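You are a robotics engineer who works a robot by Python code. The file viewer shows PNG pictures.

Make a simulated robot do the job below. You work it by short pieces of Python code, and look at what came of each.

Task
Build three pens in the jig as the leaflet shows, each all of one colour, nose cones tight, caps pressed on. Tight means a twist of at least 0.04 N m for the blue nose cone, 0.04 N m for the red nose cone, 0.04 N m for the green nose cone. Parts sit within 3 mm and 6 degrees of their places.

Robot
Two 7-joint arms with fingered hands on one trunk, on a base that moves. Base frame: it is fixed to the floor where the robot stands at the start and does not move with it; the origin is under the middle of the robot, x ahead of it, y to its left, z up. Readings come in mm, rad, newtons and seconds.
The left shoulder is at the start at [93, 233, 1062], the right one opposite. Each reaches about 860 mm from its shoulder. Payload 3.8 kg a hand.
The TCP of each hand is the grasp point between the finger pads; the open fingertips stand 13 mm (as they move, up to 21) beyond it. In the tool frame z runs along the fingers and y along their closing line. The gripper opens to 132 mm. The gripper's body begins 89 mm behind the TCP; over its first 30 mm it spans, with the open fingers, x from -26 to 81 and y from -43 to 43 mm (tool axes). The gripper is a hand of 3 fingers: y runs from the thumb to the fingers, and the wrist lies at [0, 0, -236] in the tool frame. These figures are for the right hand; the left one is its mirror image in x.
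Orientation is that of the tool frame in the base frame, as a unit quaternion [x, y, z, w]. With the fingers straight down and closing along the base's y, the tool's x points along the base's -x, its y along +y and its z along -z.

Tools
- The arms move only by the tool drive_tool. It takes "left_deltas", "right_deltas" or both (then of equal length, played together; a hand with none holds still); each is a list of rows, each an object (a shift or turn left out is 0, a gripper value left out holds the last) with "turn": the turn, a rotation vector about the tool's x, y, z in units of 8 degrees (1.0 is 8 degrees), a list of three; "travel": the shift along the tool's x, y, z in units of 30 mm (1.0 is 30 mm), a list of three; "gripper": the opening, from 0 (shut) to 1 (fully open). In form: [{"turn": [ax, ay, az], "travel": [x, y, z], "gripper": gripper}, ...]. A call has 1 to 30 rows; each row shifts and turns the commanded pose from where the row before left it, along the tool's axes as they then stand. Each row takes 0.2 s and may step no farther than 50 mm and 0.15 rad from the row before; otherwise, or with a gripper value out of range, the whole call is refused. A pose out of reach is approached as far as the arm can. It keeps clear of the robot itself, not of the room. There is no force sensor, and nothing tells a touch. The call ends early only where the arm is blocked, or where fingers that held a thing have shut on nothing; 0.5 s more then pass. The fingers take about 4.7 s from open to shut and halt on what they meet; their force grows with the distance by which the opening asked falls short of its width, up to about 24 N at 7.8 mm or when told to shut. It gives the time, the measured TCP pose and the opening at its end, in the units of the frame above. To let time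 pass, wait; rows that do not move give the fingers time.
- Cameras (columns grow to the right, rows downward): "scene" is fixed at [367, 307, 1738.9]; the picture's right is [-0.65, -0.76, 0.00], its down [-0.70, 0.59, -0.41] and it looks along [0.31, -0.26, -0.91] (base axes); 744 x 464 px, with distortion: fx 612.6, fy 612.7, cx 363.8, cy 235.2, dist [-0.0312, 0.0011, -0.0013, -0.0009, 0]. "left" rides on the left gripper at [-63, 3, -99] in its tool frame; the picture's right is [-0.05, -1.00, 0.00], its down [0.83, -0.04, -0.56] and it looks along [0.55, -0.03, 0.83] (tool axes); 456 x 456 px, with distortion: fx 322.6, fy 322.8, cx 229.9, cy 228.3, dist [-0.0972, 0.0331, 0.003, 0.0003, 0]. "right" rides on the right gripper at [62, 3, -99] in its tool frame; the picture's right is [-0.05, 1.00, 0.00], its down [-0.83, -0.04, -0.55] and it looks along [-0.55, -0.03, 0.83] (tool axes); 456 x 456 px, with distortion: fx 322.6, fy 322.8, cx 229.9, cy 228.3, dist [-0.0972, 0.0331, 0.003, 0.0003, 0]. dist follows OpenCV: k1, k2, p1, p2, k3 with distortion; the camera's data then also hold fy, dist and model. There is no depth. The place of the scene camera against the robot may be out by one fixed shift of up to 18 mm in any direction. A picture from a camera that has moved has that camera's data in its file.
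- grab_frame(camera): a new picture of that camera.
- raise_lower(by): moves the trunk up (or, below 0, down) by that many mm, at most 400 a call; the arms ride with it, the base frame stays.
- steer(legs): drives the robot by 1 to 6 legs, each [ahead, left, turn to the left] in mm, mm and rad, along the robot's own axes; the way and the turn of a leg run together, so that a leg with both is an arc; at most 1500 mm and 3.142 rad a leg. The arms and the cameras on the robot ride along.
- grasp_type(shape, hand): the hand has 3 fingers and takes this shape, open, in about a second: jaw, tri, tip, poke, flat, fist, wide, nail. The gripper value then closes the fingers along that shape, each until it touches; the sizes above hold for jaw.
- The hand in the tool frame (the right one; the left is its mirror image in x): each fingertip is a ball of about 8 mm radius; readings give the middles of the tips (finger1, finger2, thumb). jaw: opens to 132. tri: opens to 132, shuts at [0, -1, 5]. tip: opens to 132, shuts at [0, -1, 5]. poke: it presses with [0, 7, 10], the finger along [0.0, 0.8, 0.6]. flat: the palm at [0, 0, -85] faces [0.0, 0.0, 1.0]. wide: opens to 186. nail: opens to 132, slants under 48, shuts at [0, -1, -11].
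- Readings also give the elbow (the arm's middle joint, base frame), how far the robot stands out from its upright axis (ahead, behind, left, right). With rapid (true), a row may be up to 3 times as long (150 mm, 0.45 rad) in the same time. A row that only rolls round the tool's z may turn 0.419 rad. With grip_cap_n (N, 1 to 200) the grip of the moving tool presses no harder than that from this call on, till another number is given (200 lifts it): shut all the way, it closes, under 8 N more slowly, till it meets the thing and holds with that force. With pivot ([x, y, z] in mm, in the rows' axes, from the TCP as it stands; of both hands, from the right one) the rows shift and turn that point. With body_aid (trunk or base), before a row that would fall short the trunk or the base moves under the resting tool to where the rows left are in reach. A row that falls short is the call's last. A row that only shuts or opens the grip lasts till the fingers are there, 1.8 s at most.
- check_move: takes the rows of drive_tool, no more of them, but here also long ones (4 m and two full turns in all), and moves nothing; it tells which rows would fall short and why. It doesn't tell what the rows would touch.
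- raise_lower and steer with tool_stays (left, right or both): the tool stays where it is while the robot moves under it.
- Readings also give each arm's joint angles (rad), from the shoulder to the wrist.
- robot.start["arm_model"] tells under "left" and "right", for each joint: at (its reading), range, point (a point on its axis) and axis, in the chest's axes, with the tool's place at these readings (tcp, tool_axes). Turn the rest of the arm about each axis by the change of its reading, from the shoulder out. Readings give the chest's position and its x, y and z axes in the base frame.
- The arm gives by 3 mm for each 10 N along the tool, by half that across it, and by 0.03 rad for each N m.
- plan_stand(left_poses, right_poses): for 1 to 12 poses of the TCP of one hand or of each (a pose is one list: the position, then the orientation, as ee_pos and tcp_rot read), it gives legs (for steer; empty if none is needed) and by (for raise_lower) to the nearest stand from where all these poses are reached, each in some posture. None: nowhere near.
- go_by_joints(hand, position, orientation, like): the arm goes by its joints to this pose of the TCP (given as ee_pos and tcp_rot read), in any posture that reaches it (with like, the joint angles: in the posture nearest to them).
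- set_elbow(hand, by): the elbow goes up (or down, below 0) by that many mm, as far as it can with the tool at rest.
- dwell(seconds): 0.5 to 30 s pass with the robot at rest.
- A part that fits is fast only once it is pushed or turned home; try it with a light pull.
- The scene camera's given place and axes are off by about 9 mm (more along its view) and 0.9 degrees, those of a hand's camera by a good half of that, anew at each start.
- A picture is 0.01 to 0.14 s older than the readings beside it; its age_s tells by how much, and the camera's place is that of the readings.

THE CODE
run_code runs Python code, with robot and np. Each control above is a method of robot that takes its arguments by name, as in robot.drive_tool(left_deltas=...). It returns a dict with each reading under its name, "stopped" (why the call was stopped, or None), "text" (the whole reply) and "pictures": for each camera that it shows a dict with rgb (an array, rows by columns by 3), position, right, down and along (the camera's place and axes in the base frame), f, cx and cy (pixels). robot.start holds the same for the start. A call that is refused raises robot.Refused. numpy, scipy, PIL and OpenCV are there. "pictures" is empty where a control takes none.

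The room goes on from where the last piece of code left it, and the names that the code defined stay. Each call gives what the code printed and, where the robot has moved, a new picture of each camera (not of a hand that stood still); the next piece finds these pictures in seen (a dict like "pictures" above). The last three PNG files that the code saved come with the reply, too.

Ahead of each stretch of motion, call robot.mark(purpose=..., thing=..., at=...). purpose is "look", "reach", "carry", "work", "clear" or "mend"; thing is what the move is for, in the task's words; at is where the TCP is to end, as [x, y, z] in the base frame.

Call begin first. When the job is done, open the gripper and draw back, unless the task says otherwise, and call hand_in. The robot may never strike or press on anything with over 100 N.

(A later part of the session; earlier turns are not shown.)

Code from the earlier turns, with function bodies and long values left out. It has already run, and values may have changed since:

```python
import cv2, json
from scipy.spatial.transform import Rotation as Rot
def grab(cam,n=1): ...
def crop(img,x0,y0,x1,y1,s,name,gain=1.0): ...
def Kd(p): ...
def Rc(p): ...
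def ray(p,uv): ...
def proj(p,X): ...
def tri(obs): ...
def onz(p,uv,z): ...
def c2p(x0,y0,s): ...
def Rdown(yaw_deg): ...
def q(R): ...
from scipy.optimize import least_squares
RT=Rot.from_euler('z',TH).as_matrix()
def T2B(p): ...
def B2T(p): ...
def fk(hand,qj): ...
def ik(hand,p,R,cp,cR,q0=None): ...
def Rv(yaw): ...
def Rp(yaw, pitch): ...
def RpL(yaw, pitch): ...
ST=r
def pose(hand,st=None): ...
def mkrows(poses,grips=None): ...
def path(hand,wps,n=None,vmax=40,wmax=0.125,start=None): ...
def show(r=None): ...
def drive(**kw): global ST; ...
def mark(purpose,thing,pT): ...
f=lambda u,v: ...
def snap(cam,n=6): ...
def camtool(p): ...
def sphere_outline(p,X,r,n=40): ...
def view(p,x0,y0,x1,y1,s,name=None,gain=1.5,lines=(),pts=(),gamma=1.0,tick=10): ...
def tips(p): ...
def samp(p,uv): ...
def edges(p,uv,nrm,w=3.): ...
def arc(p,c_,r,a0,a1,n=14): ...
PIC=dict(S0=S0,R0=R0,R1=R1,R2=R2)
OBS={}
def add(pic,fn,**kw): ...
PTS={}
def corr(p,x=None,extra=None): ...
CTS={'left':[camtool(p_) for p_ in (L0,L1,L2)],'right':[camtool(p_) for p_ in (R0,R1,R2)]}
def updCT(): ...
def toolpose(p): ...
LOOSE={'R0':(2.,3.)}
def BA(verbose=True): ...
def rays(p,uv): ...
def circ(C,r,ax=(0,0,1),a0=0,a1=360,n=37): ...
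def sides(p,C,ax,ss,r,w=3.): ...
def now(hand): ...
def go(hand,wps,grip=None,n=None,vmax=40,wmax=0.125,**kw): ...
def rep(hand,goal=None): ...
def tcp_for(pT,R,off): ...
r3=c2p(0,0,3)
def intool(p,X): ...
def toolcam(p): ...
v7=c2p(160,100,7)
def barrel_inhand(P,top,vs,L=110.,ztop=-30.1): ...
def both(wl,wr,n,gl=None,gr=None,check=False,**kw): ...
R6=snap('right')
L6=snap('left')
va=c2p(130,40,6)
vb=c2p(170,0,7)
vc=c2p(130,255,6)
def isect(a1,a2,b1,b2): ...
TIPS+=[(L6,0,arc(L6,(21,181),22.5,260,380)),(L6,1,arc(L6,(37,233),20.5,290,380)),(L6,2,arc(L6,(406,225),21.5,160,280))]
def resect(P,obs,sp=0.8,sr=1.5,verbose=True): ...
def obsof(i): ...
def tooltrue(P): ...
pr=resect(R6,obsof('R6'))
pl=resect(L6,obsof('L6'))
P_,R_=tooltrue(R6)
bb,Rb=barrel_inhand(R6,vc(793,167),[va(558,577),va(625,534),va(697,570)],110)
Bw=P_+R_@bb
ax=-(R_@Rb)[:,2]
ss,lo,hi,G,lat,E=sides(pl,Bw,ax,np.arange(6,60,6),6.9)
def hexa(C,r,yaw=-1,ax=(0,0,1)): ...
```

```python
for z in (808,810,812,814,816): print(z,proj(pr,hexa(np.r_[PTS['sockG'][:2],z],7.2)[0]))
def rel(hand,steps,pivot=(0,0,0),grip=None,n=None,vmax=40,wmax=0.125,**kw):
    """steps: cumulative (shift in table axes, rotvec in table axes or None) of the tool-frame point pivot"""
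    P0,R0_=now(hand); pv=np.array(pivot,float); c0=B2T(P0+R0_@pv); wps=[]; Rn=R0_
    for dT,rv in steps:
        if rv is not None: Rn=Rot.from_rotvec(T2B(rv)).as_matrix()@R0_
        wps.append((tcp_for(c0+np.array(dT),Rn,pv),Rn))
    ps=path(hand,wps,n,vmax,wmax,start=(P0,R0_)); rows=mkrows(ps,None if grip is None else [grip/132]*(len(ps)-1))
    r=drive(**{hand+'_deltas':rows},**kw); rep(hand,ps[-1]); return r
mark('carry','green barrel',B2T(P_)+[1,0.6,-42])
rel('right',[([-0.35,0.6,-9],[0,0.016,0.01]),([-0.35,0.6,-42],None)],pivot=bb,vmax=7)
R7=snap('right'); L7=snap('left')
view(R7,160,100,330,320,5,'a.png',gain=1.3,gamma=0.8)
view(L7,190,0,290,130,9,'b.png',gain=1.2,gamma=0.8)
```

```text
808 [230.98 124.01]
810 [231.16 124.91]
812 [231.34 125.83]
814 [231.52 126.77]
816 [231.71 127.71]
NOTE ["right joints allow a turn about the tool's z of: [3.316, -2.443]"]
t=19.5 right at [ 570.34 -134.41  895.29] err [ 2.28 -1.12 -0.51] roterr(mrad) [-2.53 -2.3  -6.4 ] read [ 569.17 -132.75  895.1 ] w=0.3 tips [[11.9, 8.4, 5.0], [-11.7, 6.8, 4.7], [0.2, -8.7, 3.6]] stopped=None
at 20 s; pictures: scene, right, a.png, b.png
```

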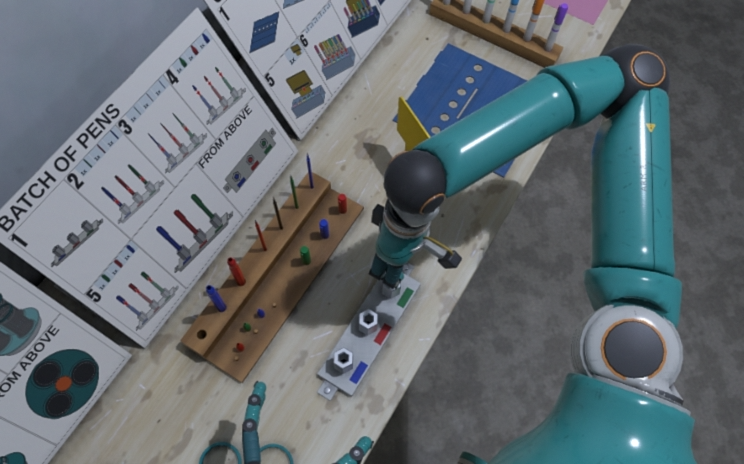

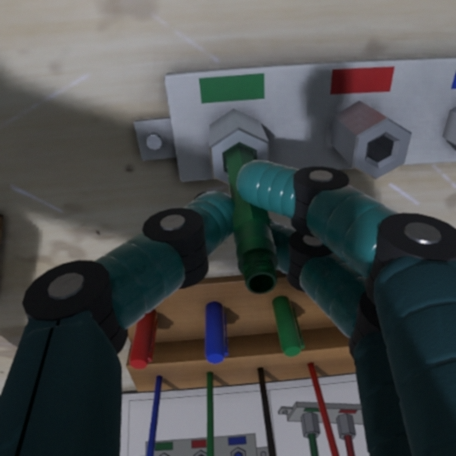

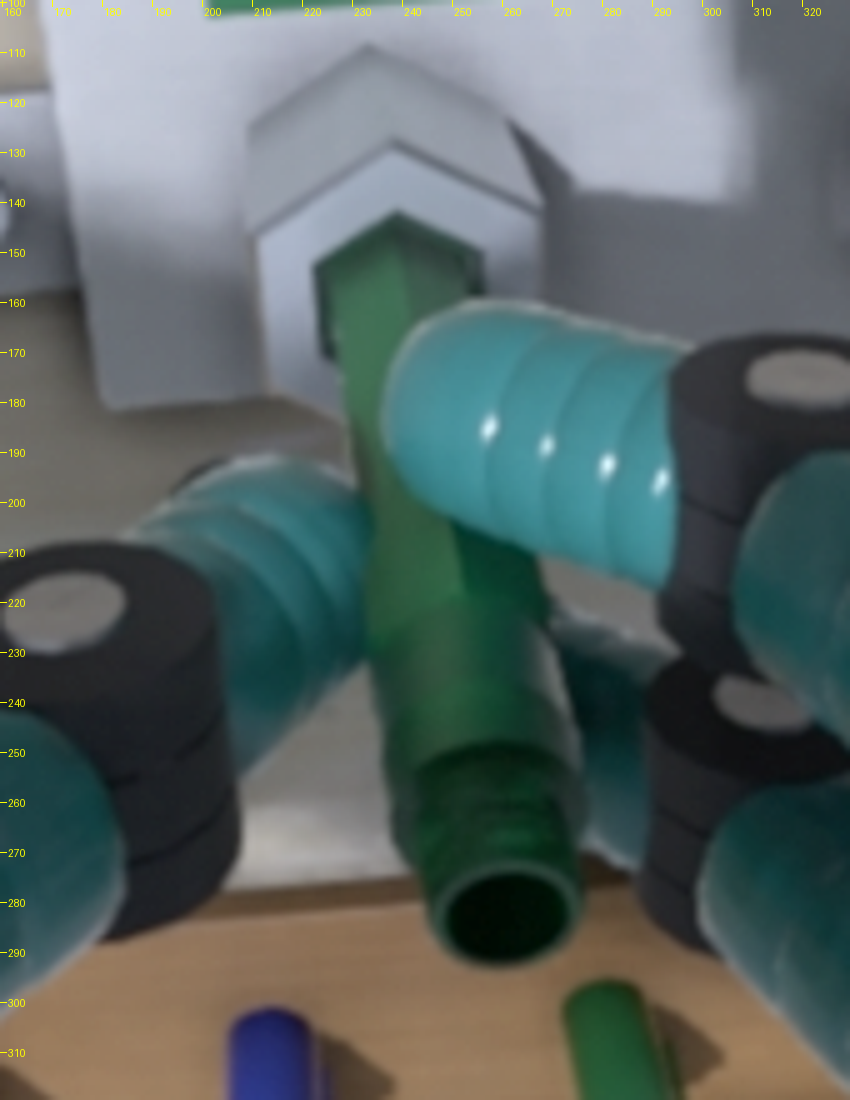

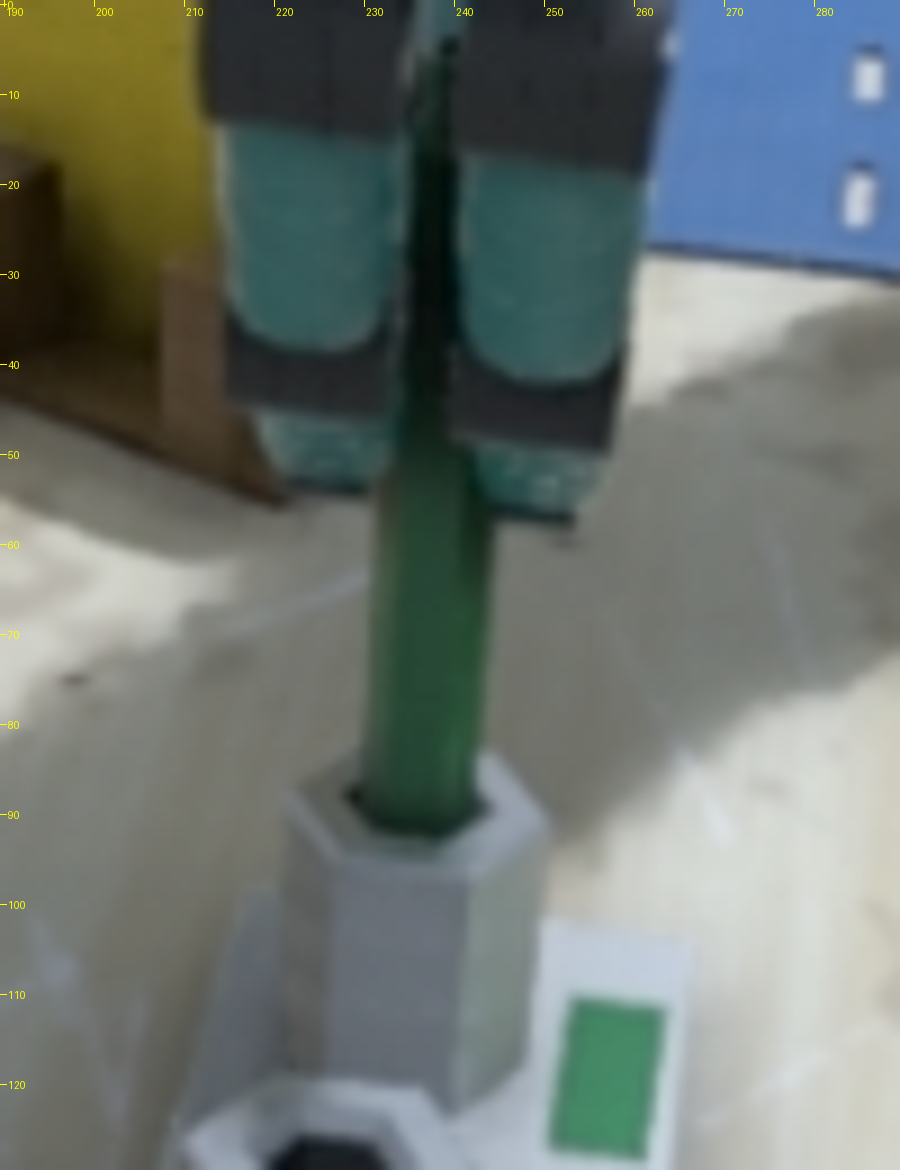

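```python
def meas(hand):
    (p1,A),(p2,B)=toolpose(snap(hand,1)),pose(hand)
    return (p1+p2)/2,Rot.from_matrix(np.array([A,B])).mean().as_matrix()
EST={'left':tooltrue(L6),'right':meas('right')}
def now(hand): return EST[hand]
def drive(gain=0.3,**kw):
    global ST
    r=robot.drive_tool(**kw); ST=r
    extra=[l for l in r['text'].split('\n') if l.split(':')[0] not in robot.start]
    if extra: print('NOTE',extra)
    for h in ('left','right'):
        if h+'_deltas' in kw:
            p,R=EST[h]
            for row in kw[h+'_deltas']:
                p=p+R@np.array(row.get('travel',[0,0,0]))*30; R=R@Rot.from_rotvec(np.radians(8)*np.array(row.get('turn',[0,0,0]),float)).as_matrix()
            pm,Rm=meas(h); dv=Rot.from_matrix(Rm@R.T).as_rotvec(); g=gain
            if r['stopped'] or np.linalg.norm(pm-p)>12 or np.linalg.norm(dv)>0.06: g=1.; print('RESET estimate')
            print(f"t={r['clock']} {h} cmd {B2T(p)} meas-cmd {B2T(pm-p)} rot(mrad) {1000*B2T(dv)} w={r[h+'_gripper_width']} tips {r[h+'_fingertips']} stopped={r['stopped']}")
            EST[h]=(p+g*(pm-p),Rot.from_rotvec(g*dv).as_matrix()@R)
    return r
def rep(*a,**k): pass
mark('work','green barrel',B2T(EST['right'][0])+[0,0,-9])
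rel('right',[([0,0,-9],None)],vmax=4,gain=0)
R8=snap('right'); L8=snap('left')
view(R8,160,100,330,320,5,'a.png',gain=1.3,gamma=0.8)
view(L8,190,0,290,130,9,'b.png',gain=1.2,gamma=0.8)
```

```text
NOTE ["right joints allow a turn about the tool's z of: [3.316, -2.443]"]
t=20.5 right cmd [ 569.76 -133.58  886.19] meas-cmd [0.17 1.22 4.34] rot(mrad) [ 1.27 -1.69 -0.91] w=0.5 tips [[11.9, 8.4, 5.0], [-11.7, 6.8, 4.7], [-0.1, -8.3, 3.3]] stopped=None
at 21 s; pictures: scene, right, a.png, b.png
```

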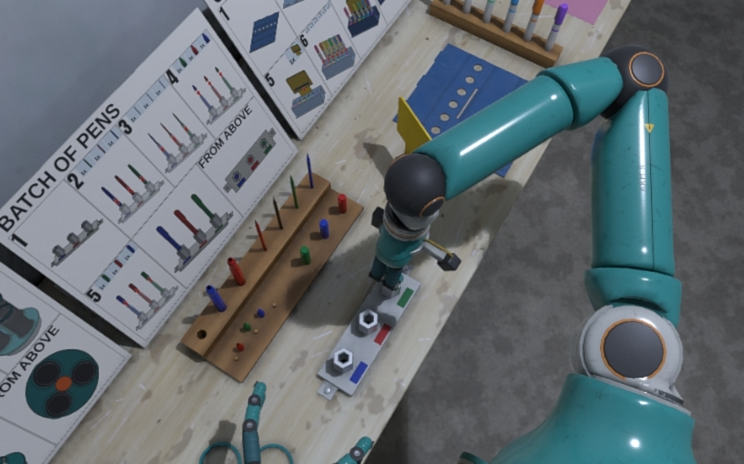

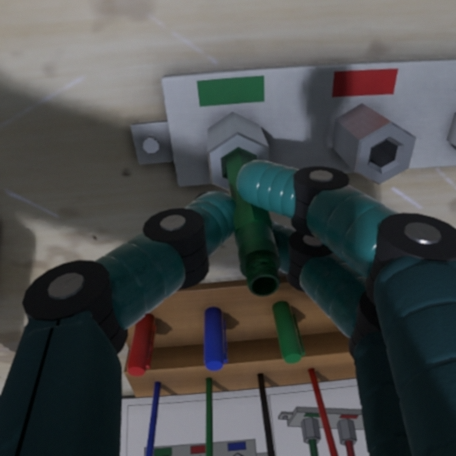

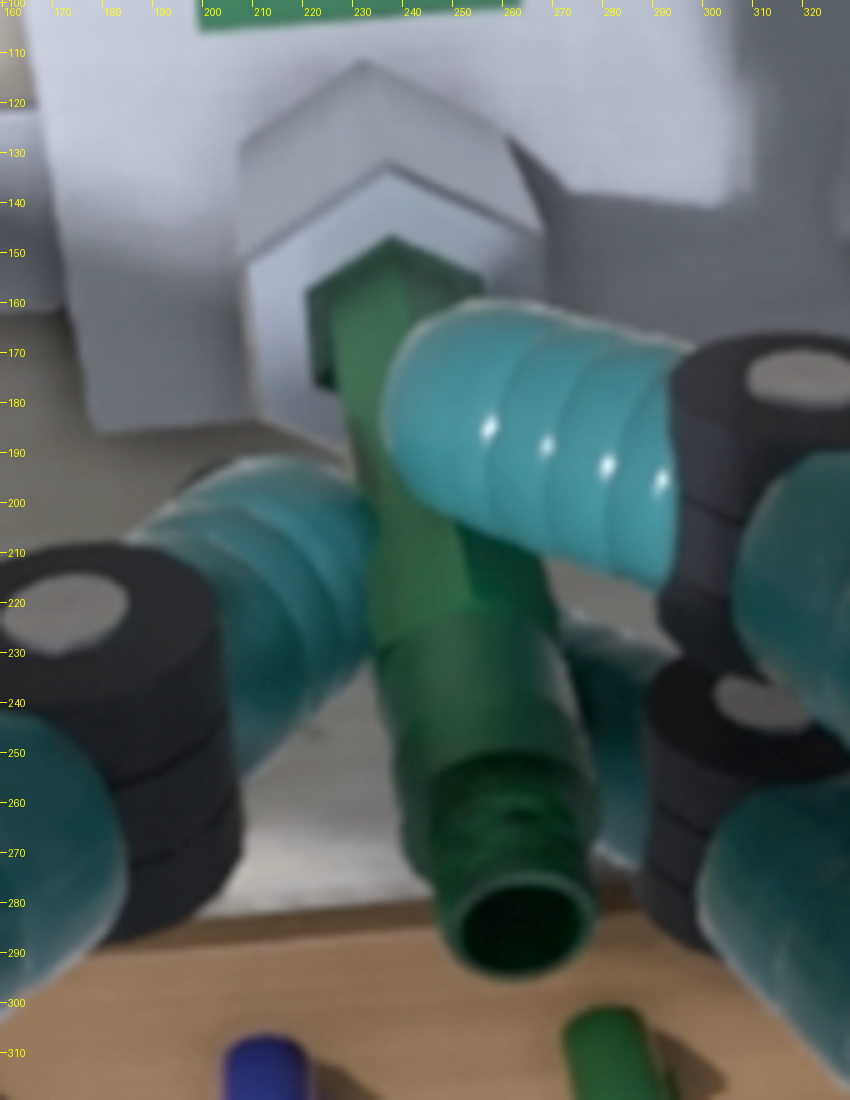

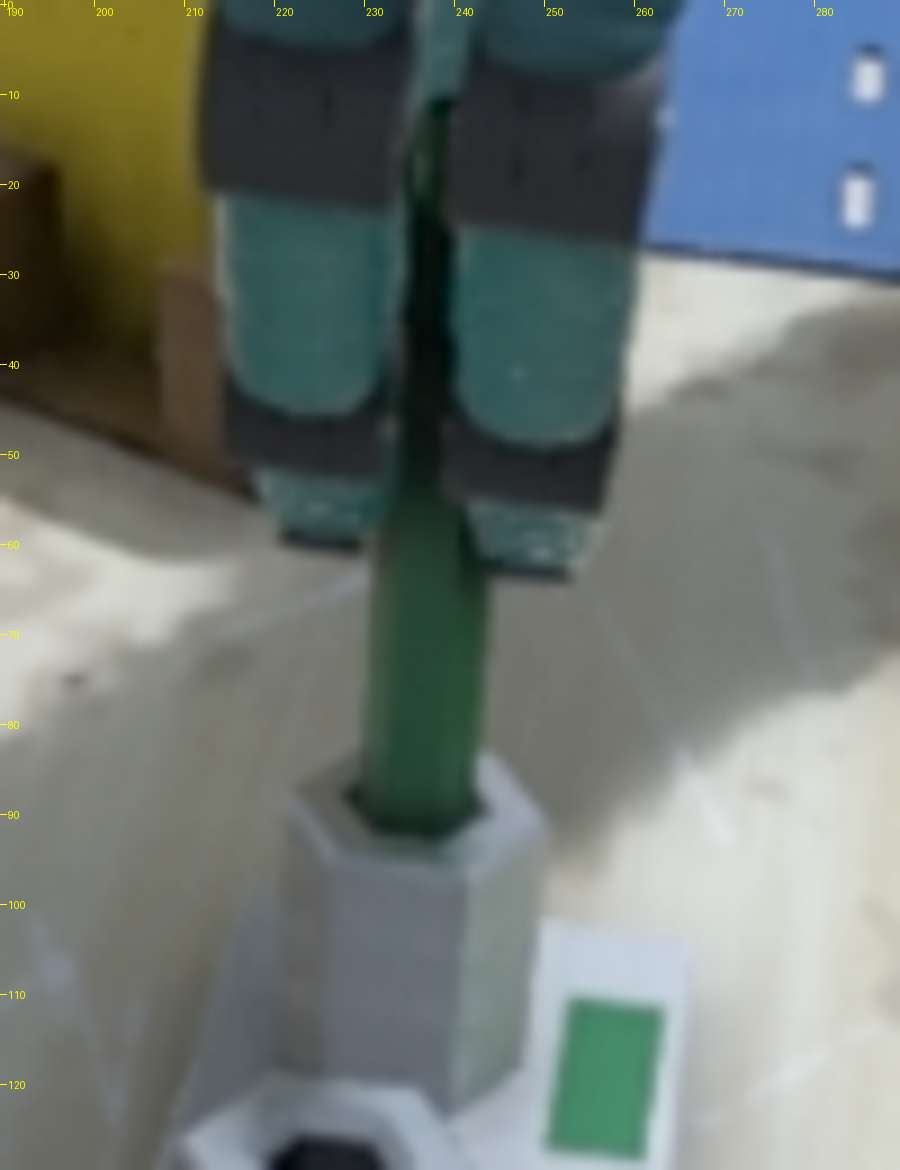

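```python
def openrow(hand,w,up=0.,**kw):
    P0,R0_=now(hand); rows=[]
    if up: rows.append({'travel':[float(x) for x in R0_.T@np.array([0,0,up])/30],'gripper':w/132})
    rows.append({'gripper':w/132}); return drive(**{hand+'_deltas':rows},**kw)
c0=B2T(EST['right'][0])
mark('clear','green barrel',c0+[0,0,3])
openrow('right',22,3.)
c0=B2T(EST['right'][0]); Rg=Rv(59); g_=tcp_for([775.2,-13.6,885],Rg,[0,3.3,4.7])
mark('reach','red barrel',g_)
go('right',[(c0+[0,0,45],None),(c0+[25,14,66],Rv(8)),(g_+[-25,-10,66],Rv(52)),(g_+[0,0,45],Rg),(g_,None)],vmax=28)
R9=snap('right'); L9=snap('left'); p=corr(R9)
view(R9,0,0,456,456,3,'a.png',gain=1.3,gamma=0.8,pts=proj(p,np.array(list(PTS.values()))),tick=20)
view(L9,190,0,290,130,9,'b.png',gain=1.2,gamma=0.8,lines=[proj(pl,circ(np.r_[PTS['sockG'][:2],920],4.25))])
```

```text
NOTE ["right joints allow a turn about the tool's z of: [3.316, -2.443]"]
t=21.4 right cmd [ 569.76 -133.58  889.19] meas-cmd [0.24 1.09 1.22] rot(mrad) [-0.81  0.71 -0.83] w=13.8 tips [[11.8, 13.5, 5.4], [-12.1, 15.9, 5.3], [0.2, -15.4, 4.4]] stopped=None
NOTE ["right joints allow a turn about the tool's z of: [4.712, -1.222]"]
t=25.8 right cmd [778.03 -15.3  889.7 ] meas-cmd [-1.58  0.62  0.45] rot(mrad) [ 1.78 -0.01 -2.49] w=22.8 tips [[12.1, 18.6, 5.3], [-11.9, 19.2, 4.5], [0.7, -19.9, 3.7]] stopped=None
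at 26 s; pictures: scene, right, a.png, b.png
```

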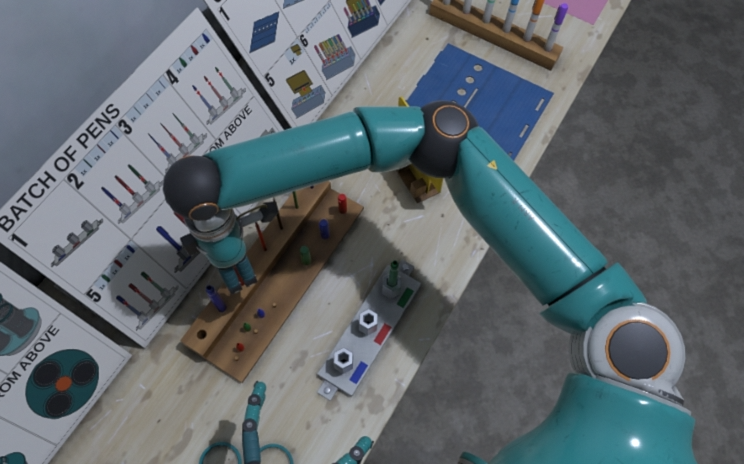

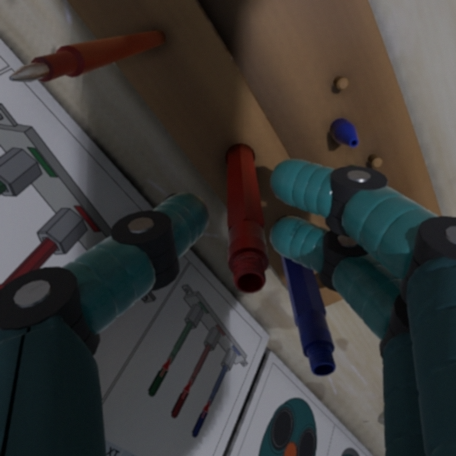

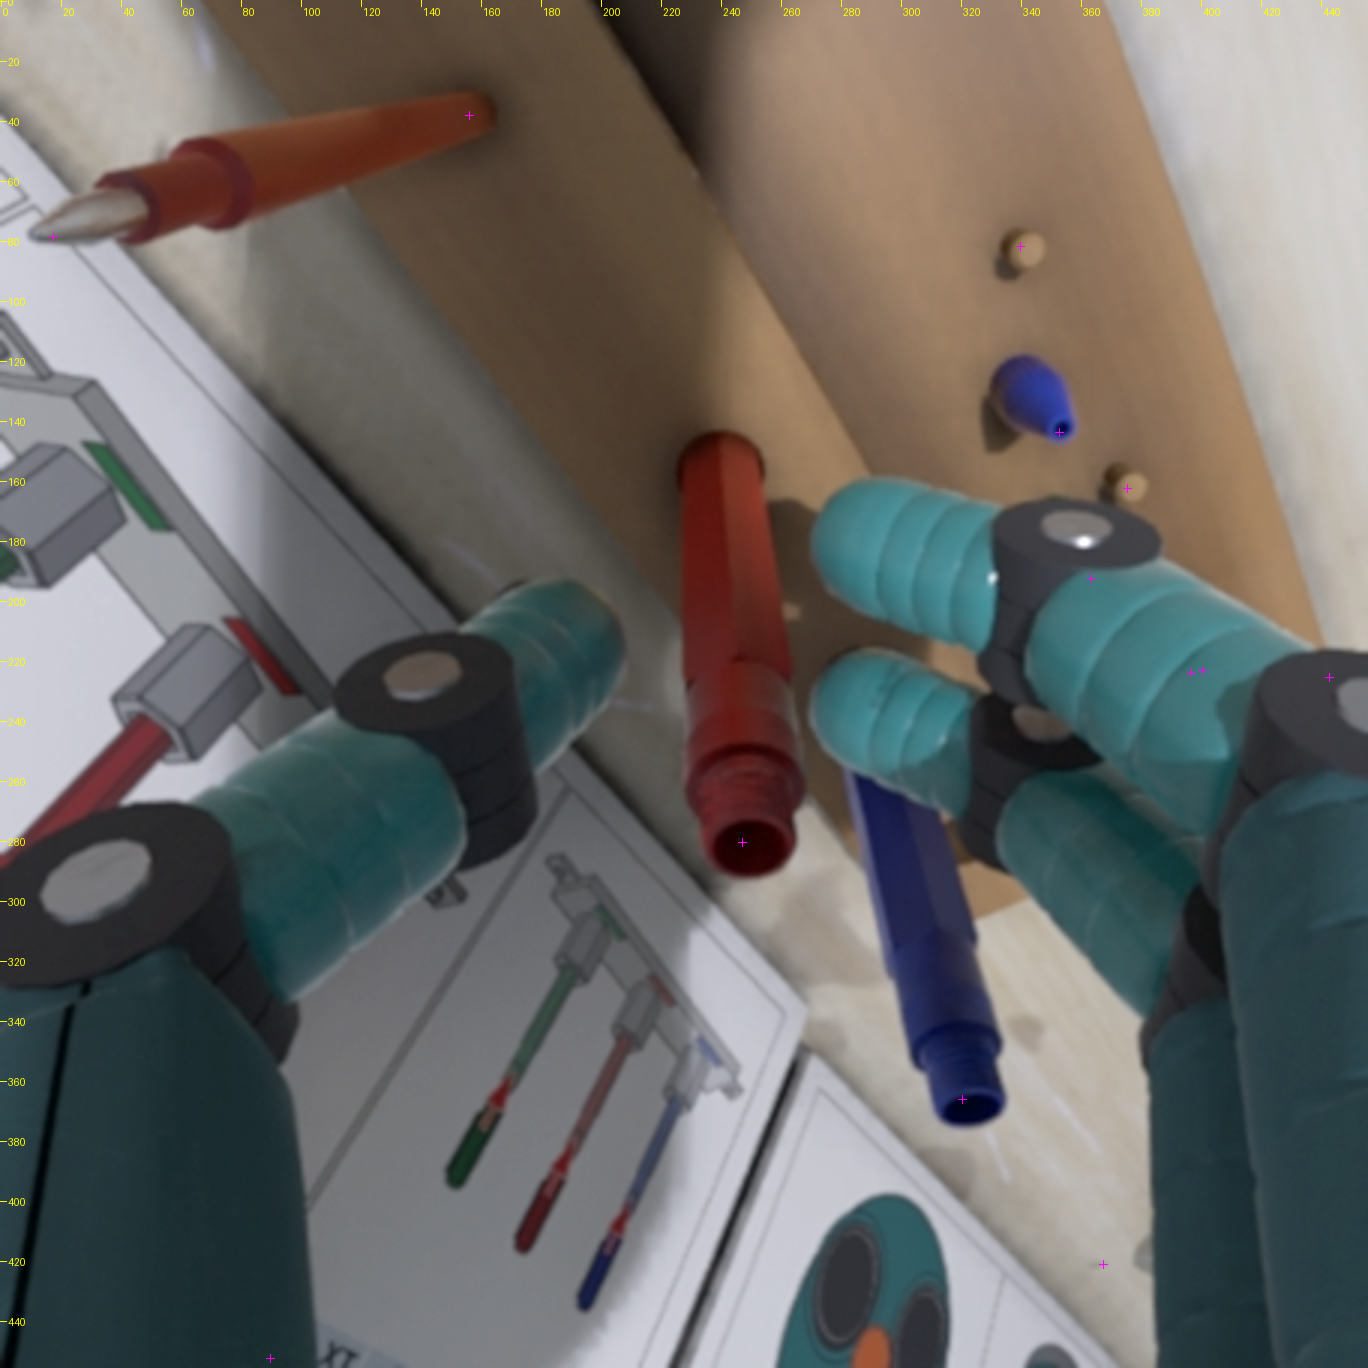

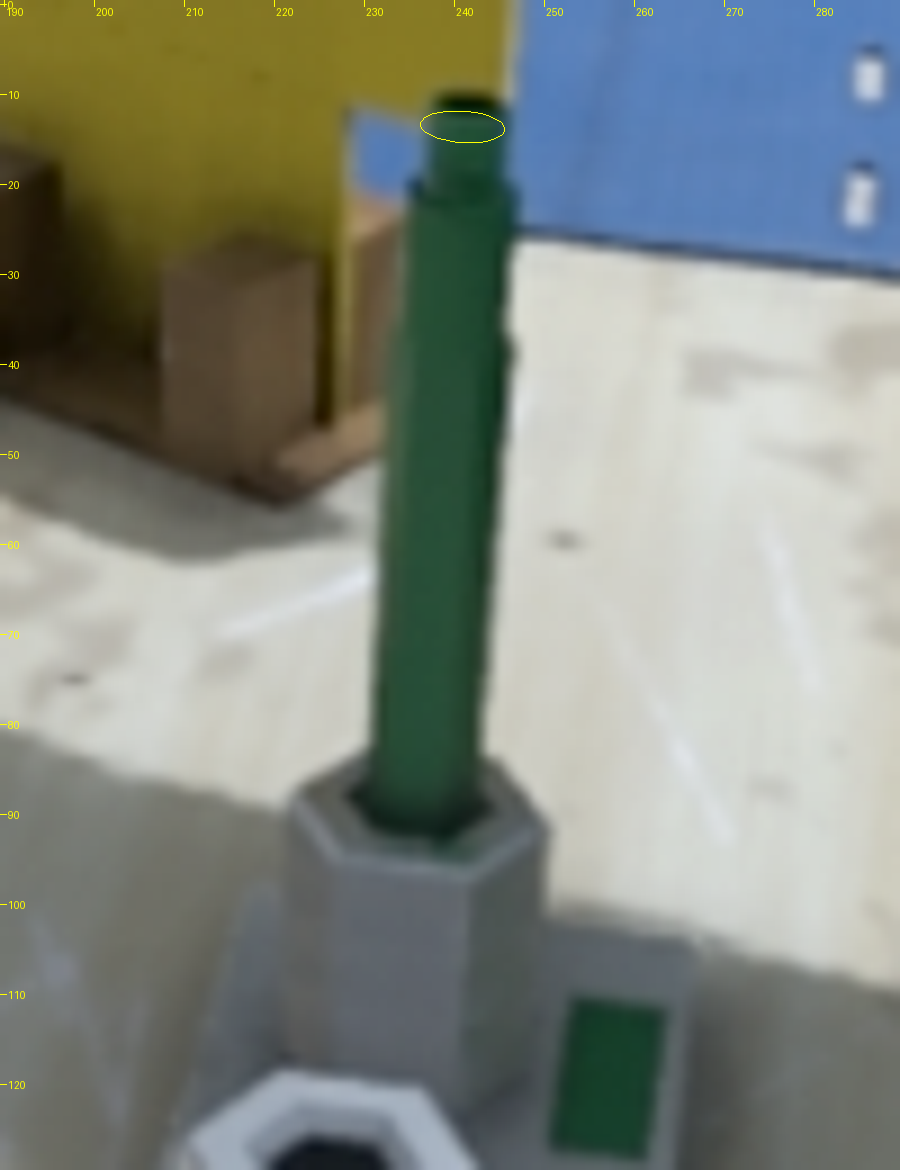

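```python
PIC['R9']=R9; LOOSE['R9']=(0.8,1.5)
add('R9',r3,barR=(750,846),barB=(969,1104),coneB=(1061,429),peg1=(1027,249),peg2=(1130,486),refRb=(472,116),refR=(33,234))
def ontoolz(P,uv,z): return onz(toolcam(P),uv,z)
e=ontoolz(R9,r3(750,846),-30.3); print(e)
mark('reach','red barrel',g_)
drive(right_deltas=[{'travel':[float(e[0]+0.6)/30,float(e[1]-3.6)/30,0],'gripper':0}]+[{'gripper':0}],grip_cap_n=8)
Ra=snap('right')
up=B2T(EST['right'][0])+[0,0,60]
mark('carry','red barrel',up)
go('right',[(up,None)],vmax=14)
R10=snap('right')
view(Ra,160,100,330,300,4,'b.png',gain=1.5,gamma=0.7)
view(R10,160,100,330,300,7,'a.png',gain=1.5,gamma=0.7)
```

```text
[ -1.08   1.88 -30.3 ]
NOTE ["right joints allow a turn about the tool's z of: [4.712, -1.222]"]
t=26.7 right cmd [779.27 -15.58 889.83] meas-cmd [-1.4  -0.99 -0.37] rot(mrad) [ 1.72  0.54 -3.03] w=4.9 tips [[12.1, 10.1, 5.0], [-12.5, 10.4, 5.6], [0.4, -11.7, 4.6]] stopped=None
NOTE ["right joints allow a turn about the tool's z of: [4.712, -1.222]"]
t=28.7 right cmd [778.85 -15.88 949.73] meas-cmd [0.63 0.5  0.17] rot(mrad) [ 0.44 -1.54 -0.61] w=2.1 tips [[12.4, 6.7, 5.3], [-12.2, 7.5, 5.6], [0.4, -10.2, 2.7]] stopped=None
at 29 s; pictures: scene, right, b.png, a.png
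```

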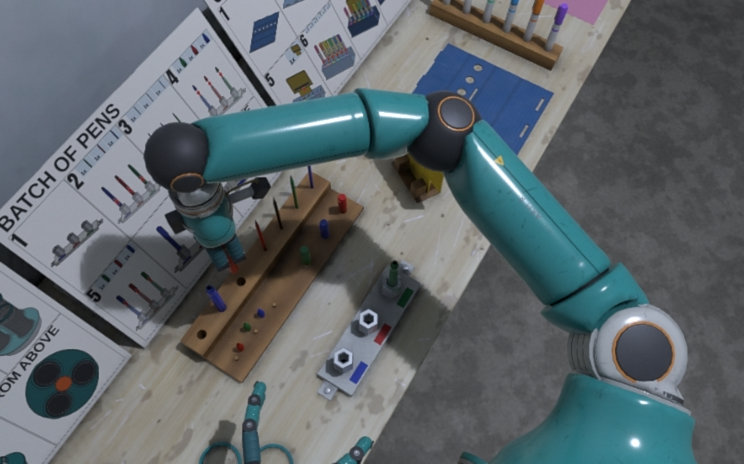

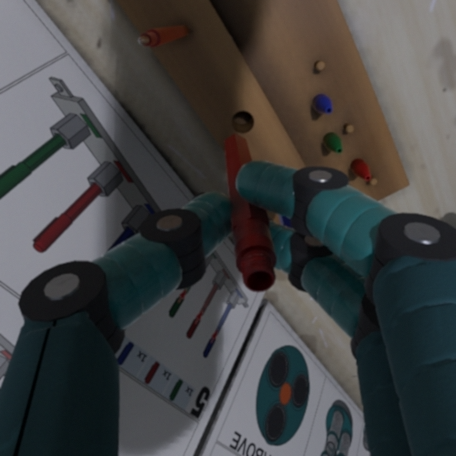

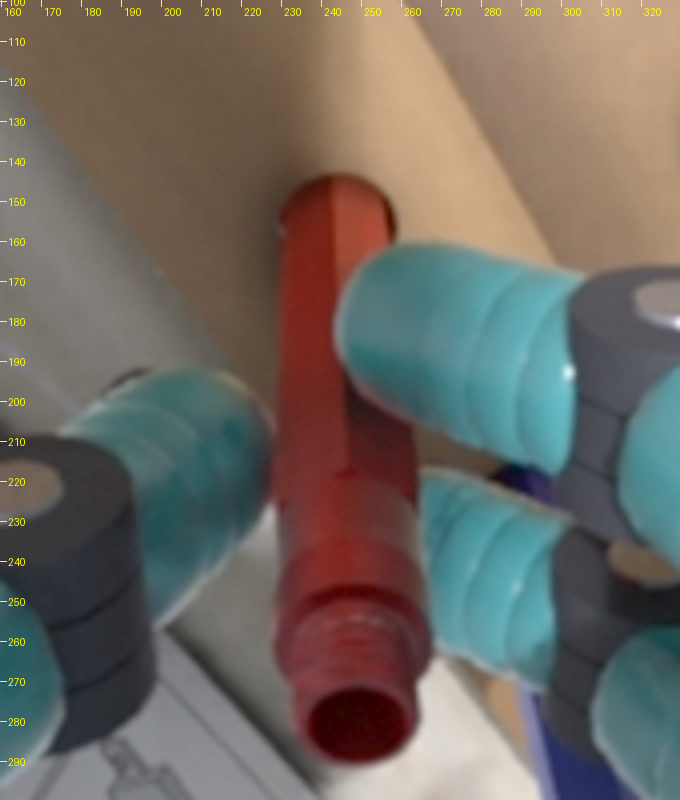

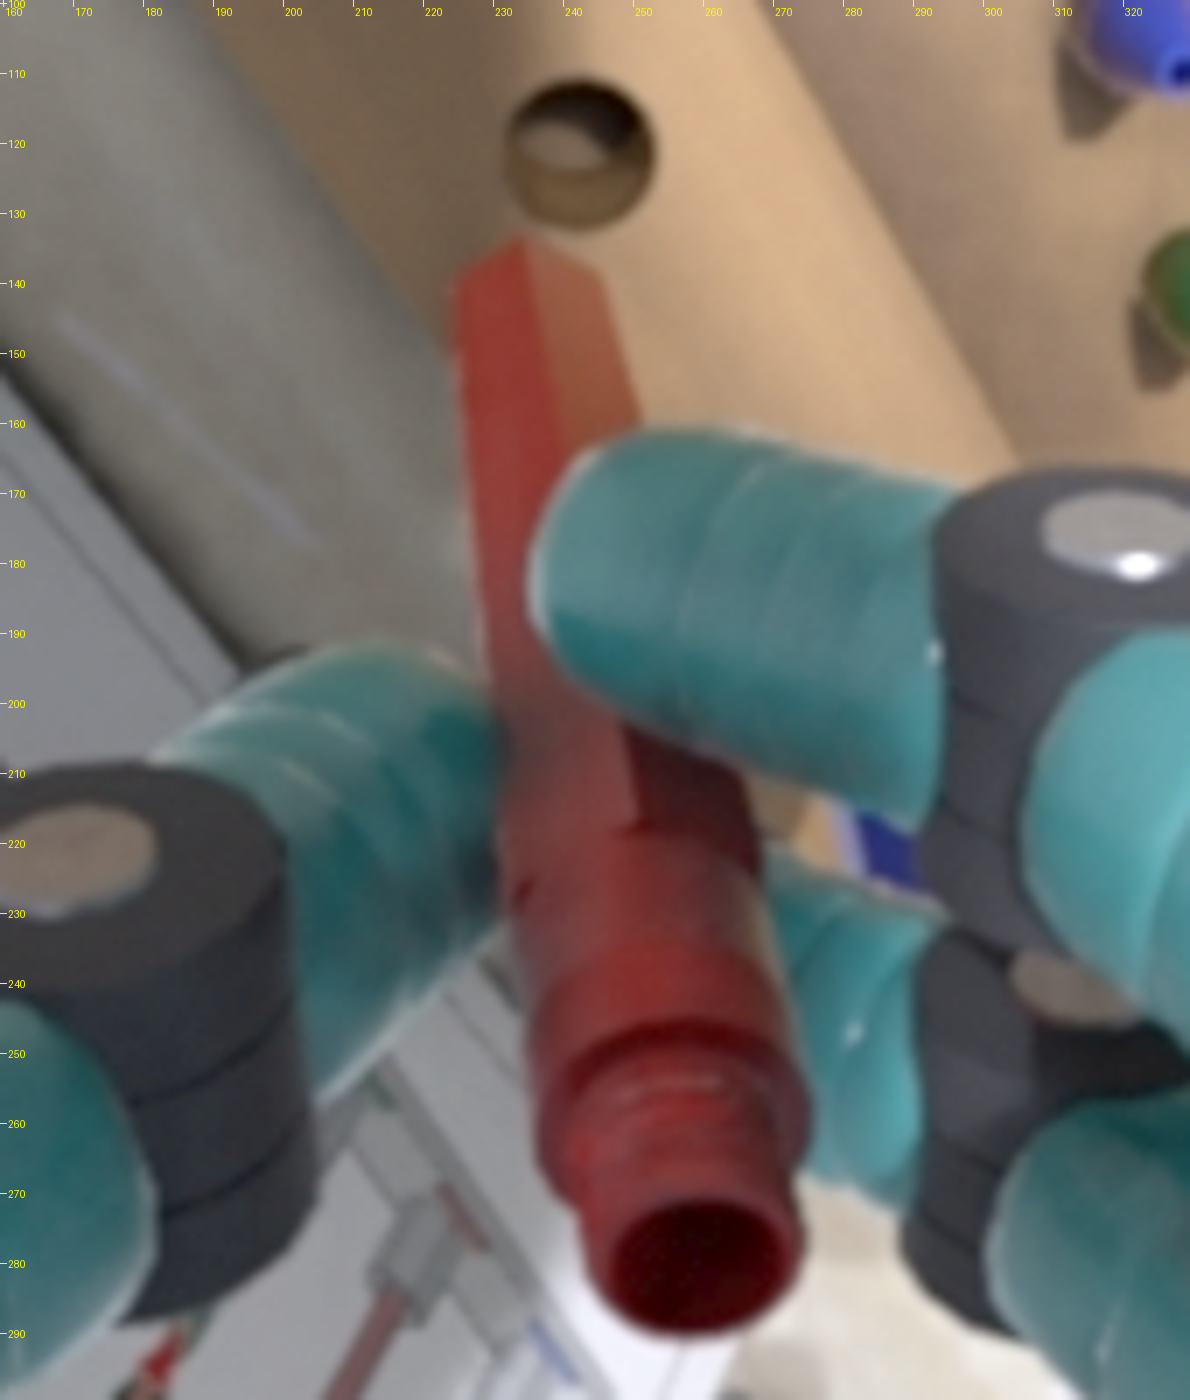

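```python
bb,Rb=barrel_inhand(R10,v7(697,1265),[v7(451,284),v7(523,235),v7(600,273)],110.5)
Rt=Rv(-1)@Rb.T; g_=tcp_for([570.9,-60,856],Rt,bb); print(g_)
mark('carry','red barrel',g_)
go('right',[([660,-45,952],Rv(22)),(g_,Rt)],vmax=28)
# patch tracker: finds a mapped point in a new picture from a reference picture, through the plane at its height
REF={}
def ortho(p,X,half,res,nrm=None):
    g=np.arange(-half,half+1e-6,res); A_,B_=np.meshgrid(g,g)
    W=X+A_.reshape(-1,1)*RT[:,0]+B_.reshape(-1,1)*RT[:,1]; uv=proj(p,W).reshape(len(g),len(g),2).astype(np.float32)
    ok=uv.min()>=0 and uv[...,0].max()<p['rgb'].shape[1]-1 and uv[...,1].max()<p['rgb'].shape[0]-1
    return cv2.remap(p['rgb'].astype(np.float32),uv[...,0],uv[...,1],cv2.INTER_CUBIC),ok
def polyfit_px(p,W,w=4.,iters=3,skip=()):
    """shift in px that lays the projected closed polygon W on the picture's edges"""
    U=[];N=[]
    for i in range(len(W)-1):
        if i in skip: continue
        t=np.linspace(.2,.8,6)[:,None]; X=W[i]*(1-t)+W[i+1]*t; uv=proj(p,X); tg=uv[-1]-uv[0]; U.append(uv); N.append(np.tile([-tg[1],tg[0]]/np.linalg.norm(tg),(6,1)))
    U=np.vstack(U);N=np.vstack(N); sh=np.zeros(2)
    for it in range(iters):
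        e,g=edges(p,U+sh,N,w if it==0 else 2.); dd=((e-U)*N).sum(1); m=(g>1.5)&(e.min(1)>1)&(e.max(1)<454)
        s=least_squares(lambda x:(N[m]@x-dd[m])/0.3,sh,loss='cauchy'); sh=s.x
    return sh,float(np.median(np.abs(s.fun))*0.3)
def rect(C,a_=6,b_=15,yaw=-0.95):
    M=Rot.from_euler('z',17.8+yaw,degrees=True).as_matrix(); return C+np.array([[a_,b_,0],[a_,-b_,0],[-a_,-b_,0],[-a_,b_,0],[a_,b_,0]])@M.T
def jigobs(P,names,w=5.):
    p=corr(P,None,P.get('extra')); o={}
    for k in names:
        sh,q_=polyfit_px(p,rect(PTS[k]) if k.startswith('lab') else hexa(PTS[k],15.65),w); o[k]=proj(p,PTS[k])+sh; print(' ',k,sh,round(q_,2),end=';')
    print(); return o
R11=snap('right'); L11=snap('left')
pr=resect(R11,jigobs(R11,['labG','labR','labB'],6)); pr=resect(R11,jigobs(R11,['labG','labR','labB','sockR','sockB'],2.5))
pl=resect(L11,jigobs(L11,['labG','labR','labB'],4)); pl=resect(L11,jigobs(L11,['labG','labR','labB','sockR','sockB'],2))
view(R11,160,100,330,300,7,'a.png',gain=1.5,gamma=0.7,lines=[proj(pr,hexa(PTS['sockR'],15.65))])
view(L11,180,0,280,200,7,'b.png',gain=1.2,gamma=0.8,lines=[proj(pl,hexa(PTS['sockR'],15.65))])
```

```text
top [ -0.92   4.49 -30.09] bottom [-1.96 -0.5  80.29] rot deg [ 2.59 -0.53 -0.49] res [ 0.  -0.  -0.2 -0.1  0.   0.2  0.2 -0.1  0. ]
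[569.62 -63.09 936.25]
NOTE ["right joints allow a turn about the tool's z of: [3.316, -2.793]"]
t=31.7 right cmd [569.62 -63.09 936.25] meas-cmd [-1.22 -0.85  0.24] rot(mrad) [-1.69  0.25 -0.36] w=2.1 tips [[12.4, 6.7, 5.3], [-12.2, 7.5, 5.6], [0.4, -10.2, 2.7]] stopped=None
  labG [ 2.67 -0.75] 0.09;  labR [-2.99 -0.15] 0.1;  labB [-2.84 -0.23] 0.18;
resect [-0.62  0.03  5.42 -0.41  0.13  0.16] rms 1.06
  labG [1.27 0.01] 0.1;  labR [ 4.07 -0.04] 0.1;  labB [-0.44  0.2 ] 0.11;  sockR [1.23 1.87] 0.2;  sockB [3.43 0.21] 0.98;
resect [-0.17 -0.98  3.36 -0.79 -0.11 -0.14] rms 1.33
  labG [-0.55 -0.46] 0.3;  labR [-0.73 -0.74] 0.2;  labB [-0.77 -1.  ] 0.41;
resect [-0.79  0.45 -0.16  0.03  0.46 -0.21] rms 0.09
  labG [0.02 0.13] 0.3;  labR [-0.07 -0.05] 0.24;  labB [ 0.03 -0.16] 0.46;  sockR [-0.64  1.25] 0.22;  sockB [-0.45  1.14] 0.29;
resect [-0.82 -0.16  0.27  1.23 -0.33 -0.86] rms 0.43
at 32 s; pictures: scene, right, a.png, b.png
```

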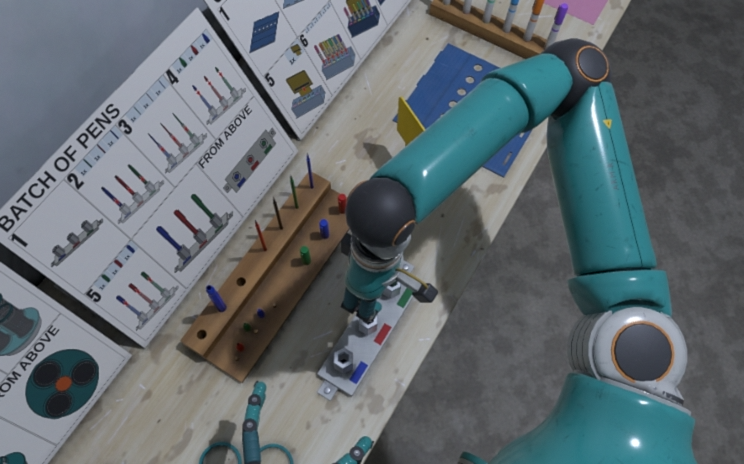

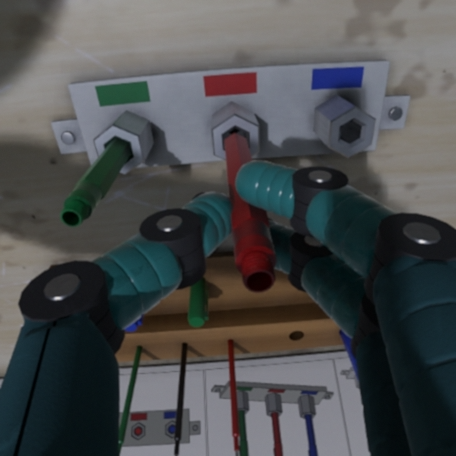

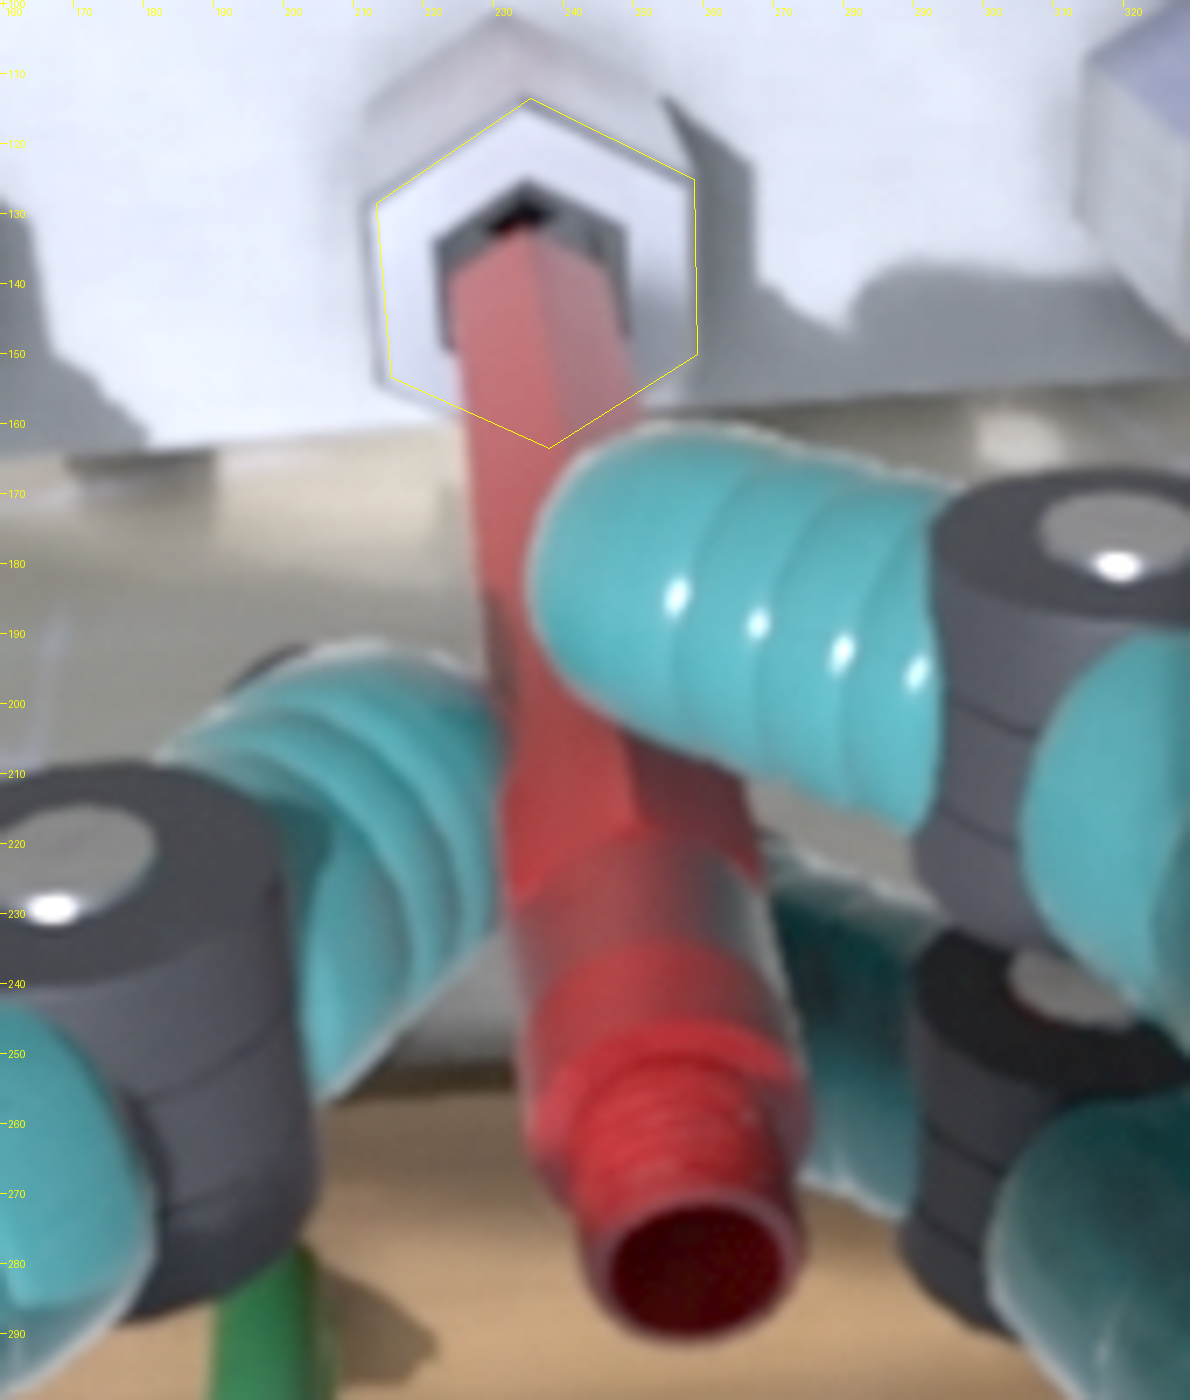

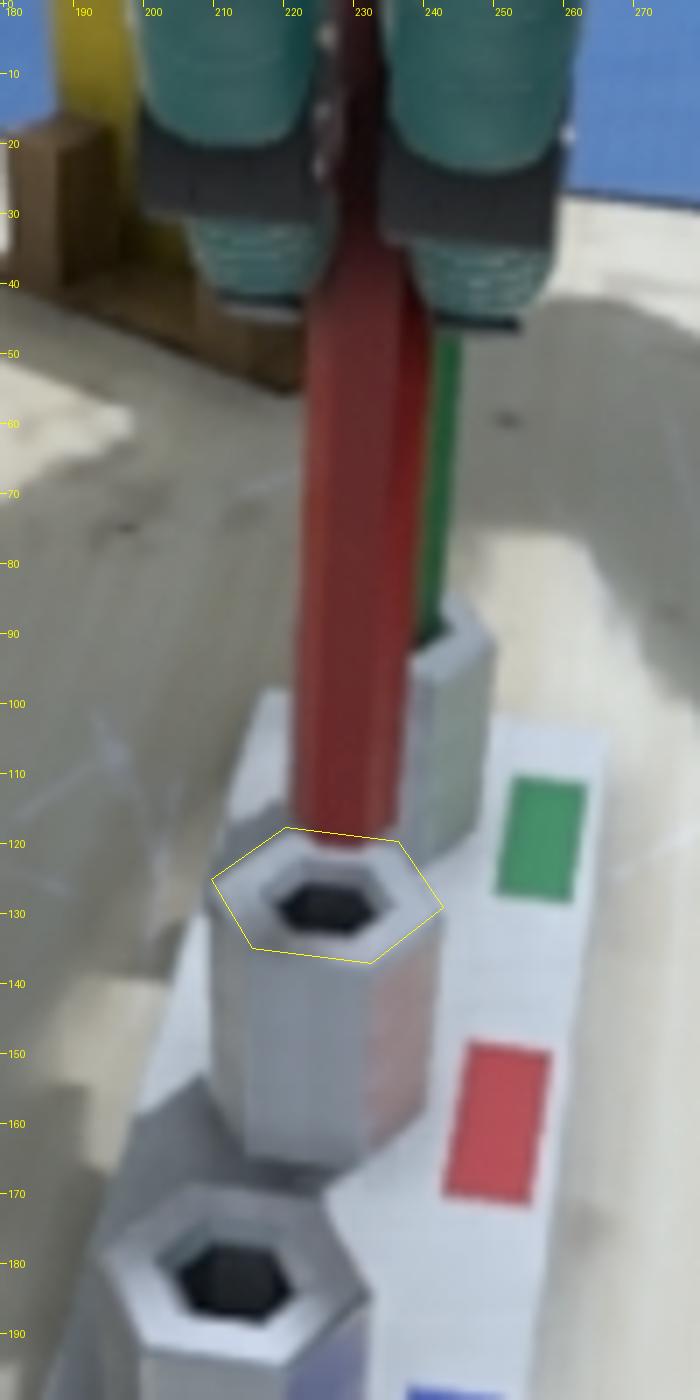

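```python
p6=corr(R6,None,R6['extra'])
for cs in ([(423,155),(741,127),(744,252),(436,280)],[(1083,104),(1389,87),(1376,210),(1077,229)]):
    W=np.array([onz(p6,va(*u),809.5) for u in cs]); print(np.linalg.norm(W-np.roll(W,1,0),axis=1))
def rect(C,a_=6,b_=17,yaw=-0.95):
    M=Rot.from_euler('z',17.8+yaw,degrees=True).as_matrix(); return C+np.array([[a_,b_,0],[a_,-b_,0],[-a_,-b_,0],[-a_,b_,0],[a_,b_,0]])@M.T
R11.pop('extra');L11.pop('extra')
o=jigobs(R11,['labG','labR','labB'],4); o['sockR']=v7(*isect((368,207),(693,357),(689,181),(383,382))); pr=resect(R11,o); oR11=o
o=jigobs(L11,['labG','labR','labB'],3); vb2=c2p(180,0,7); o['sockR']=vb2(*isect((209,885),(441,909),(398,843),(248,952))); o['sockB']=vb2(*isect((102,1253),(368,1290),(320,1195),(147,1348))); pl=resect(L11,o)
def barrel_report(RP,pl,bb,Rb,sock):
    P_,R_=tooltrue(RP); Bw=P_+R_@bb; ax=-(R_@Rb)[:,2]
    print('tool',B2T(P_),'bottom',B2T(Bw),'socket',B2T(PTS[sock]),'axis',B2T(ax).round(4).tolist(),'yaw',np.degrees(np.arctan2(*(-B2T((R_@Rb)[:,0]))[[1,0]])))
    ss,lo,hi,G,lat,E=sides(pl,Bw,ax,np.arange(4,60,6),6.9); print(B2T(lat),hi-lo,(hi+lo)/2); return Bw,E
bb,Rb=barrel_inhand(R11,v7(697,1268),[v7(449,276),v7(524,226),v7(602,264)],110.5)
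Bw,E=barrel_report(R11,pl,bb,Rb,'sockR')
view(L11,195,40,265,150,10,'b.png',gain=1.1,gamma=0.9,pts=E,lines=[proj(pl,hexa(Bw,6.93)),proj(pl,hexa(PTS['sockR'],15.8))])
```

```text
[12.79 33.55 12.72 33.53]
[12.75 33.41 12.61 33.66]
  labG [-0.41 -0.42] 0.1;  labR [-0.06 -1.66] 0.06;  labB [ 0.29 -1.51] 0.09;
resect [ 0.58  0.04 -0.54  1.   -0.44 -2.45] rms 0.27
  labG [-0.74  0.46] 0.11;  labR [-0.85  0.45] 0.16;  labB [-0.76  0.69] 0.09;
resect [-0.41 -0.88 -0.15 -0.54 -0.1  -0.71] rms 0.18
top [ -1.03   4.49 -30.14] bottom [-1.23 -0.43 80.25] rot deg [ 2.55 -0.09 -0.61] res [ 0.  -0.   0.5 -0.3 -0.2  0.3 -0.3 -0.1 -0.1]
tool [568.84 -63.9  935.88] bottom [569.46 -60.82 855.68] socket [570.83 -59.96 844.22] axis [0.0069, 0.0004, 1.0] yaw -1.0589329503268092
[ 0.99  0.1  -0.01] [14.24 14.32 14.23 13.97 14.22 13.71 13.8  13.72 13.48 13.72] [ 0.04 -0.18 -0.22 -0.51 -0.8  -0.87 -0.89 -0.92 -1.02 -0.96]
at 32 s; pictures: b.png
```

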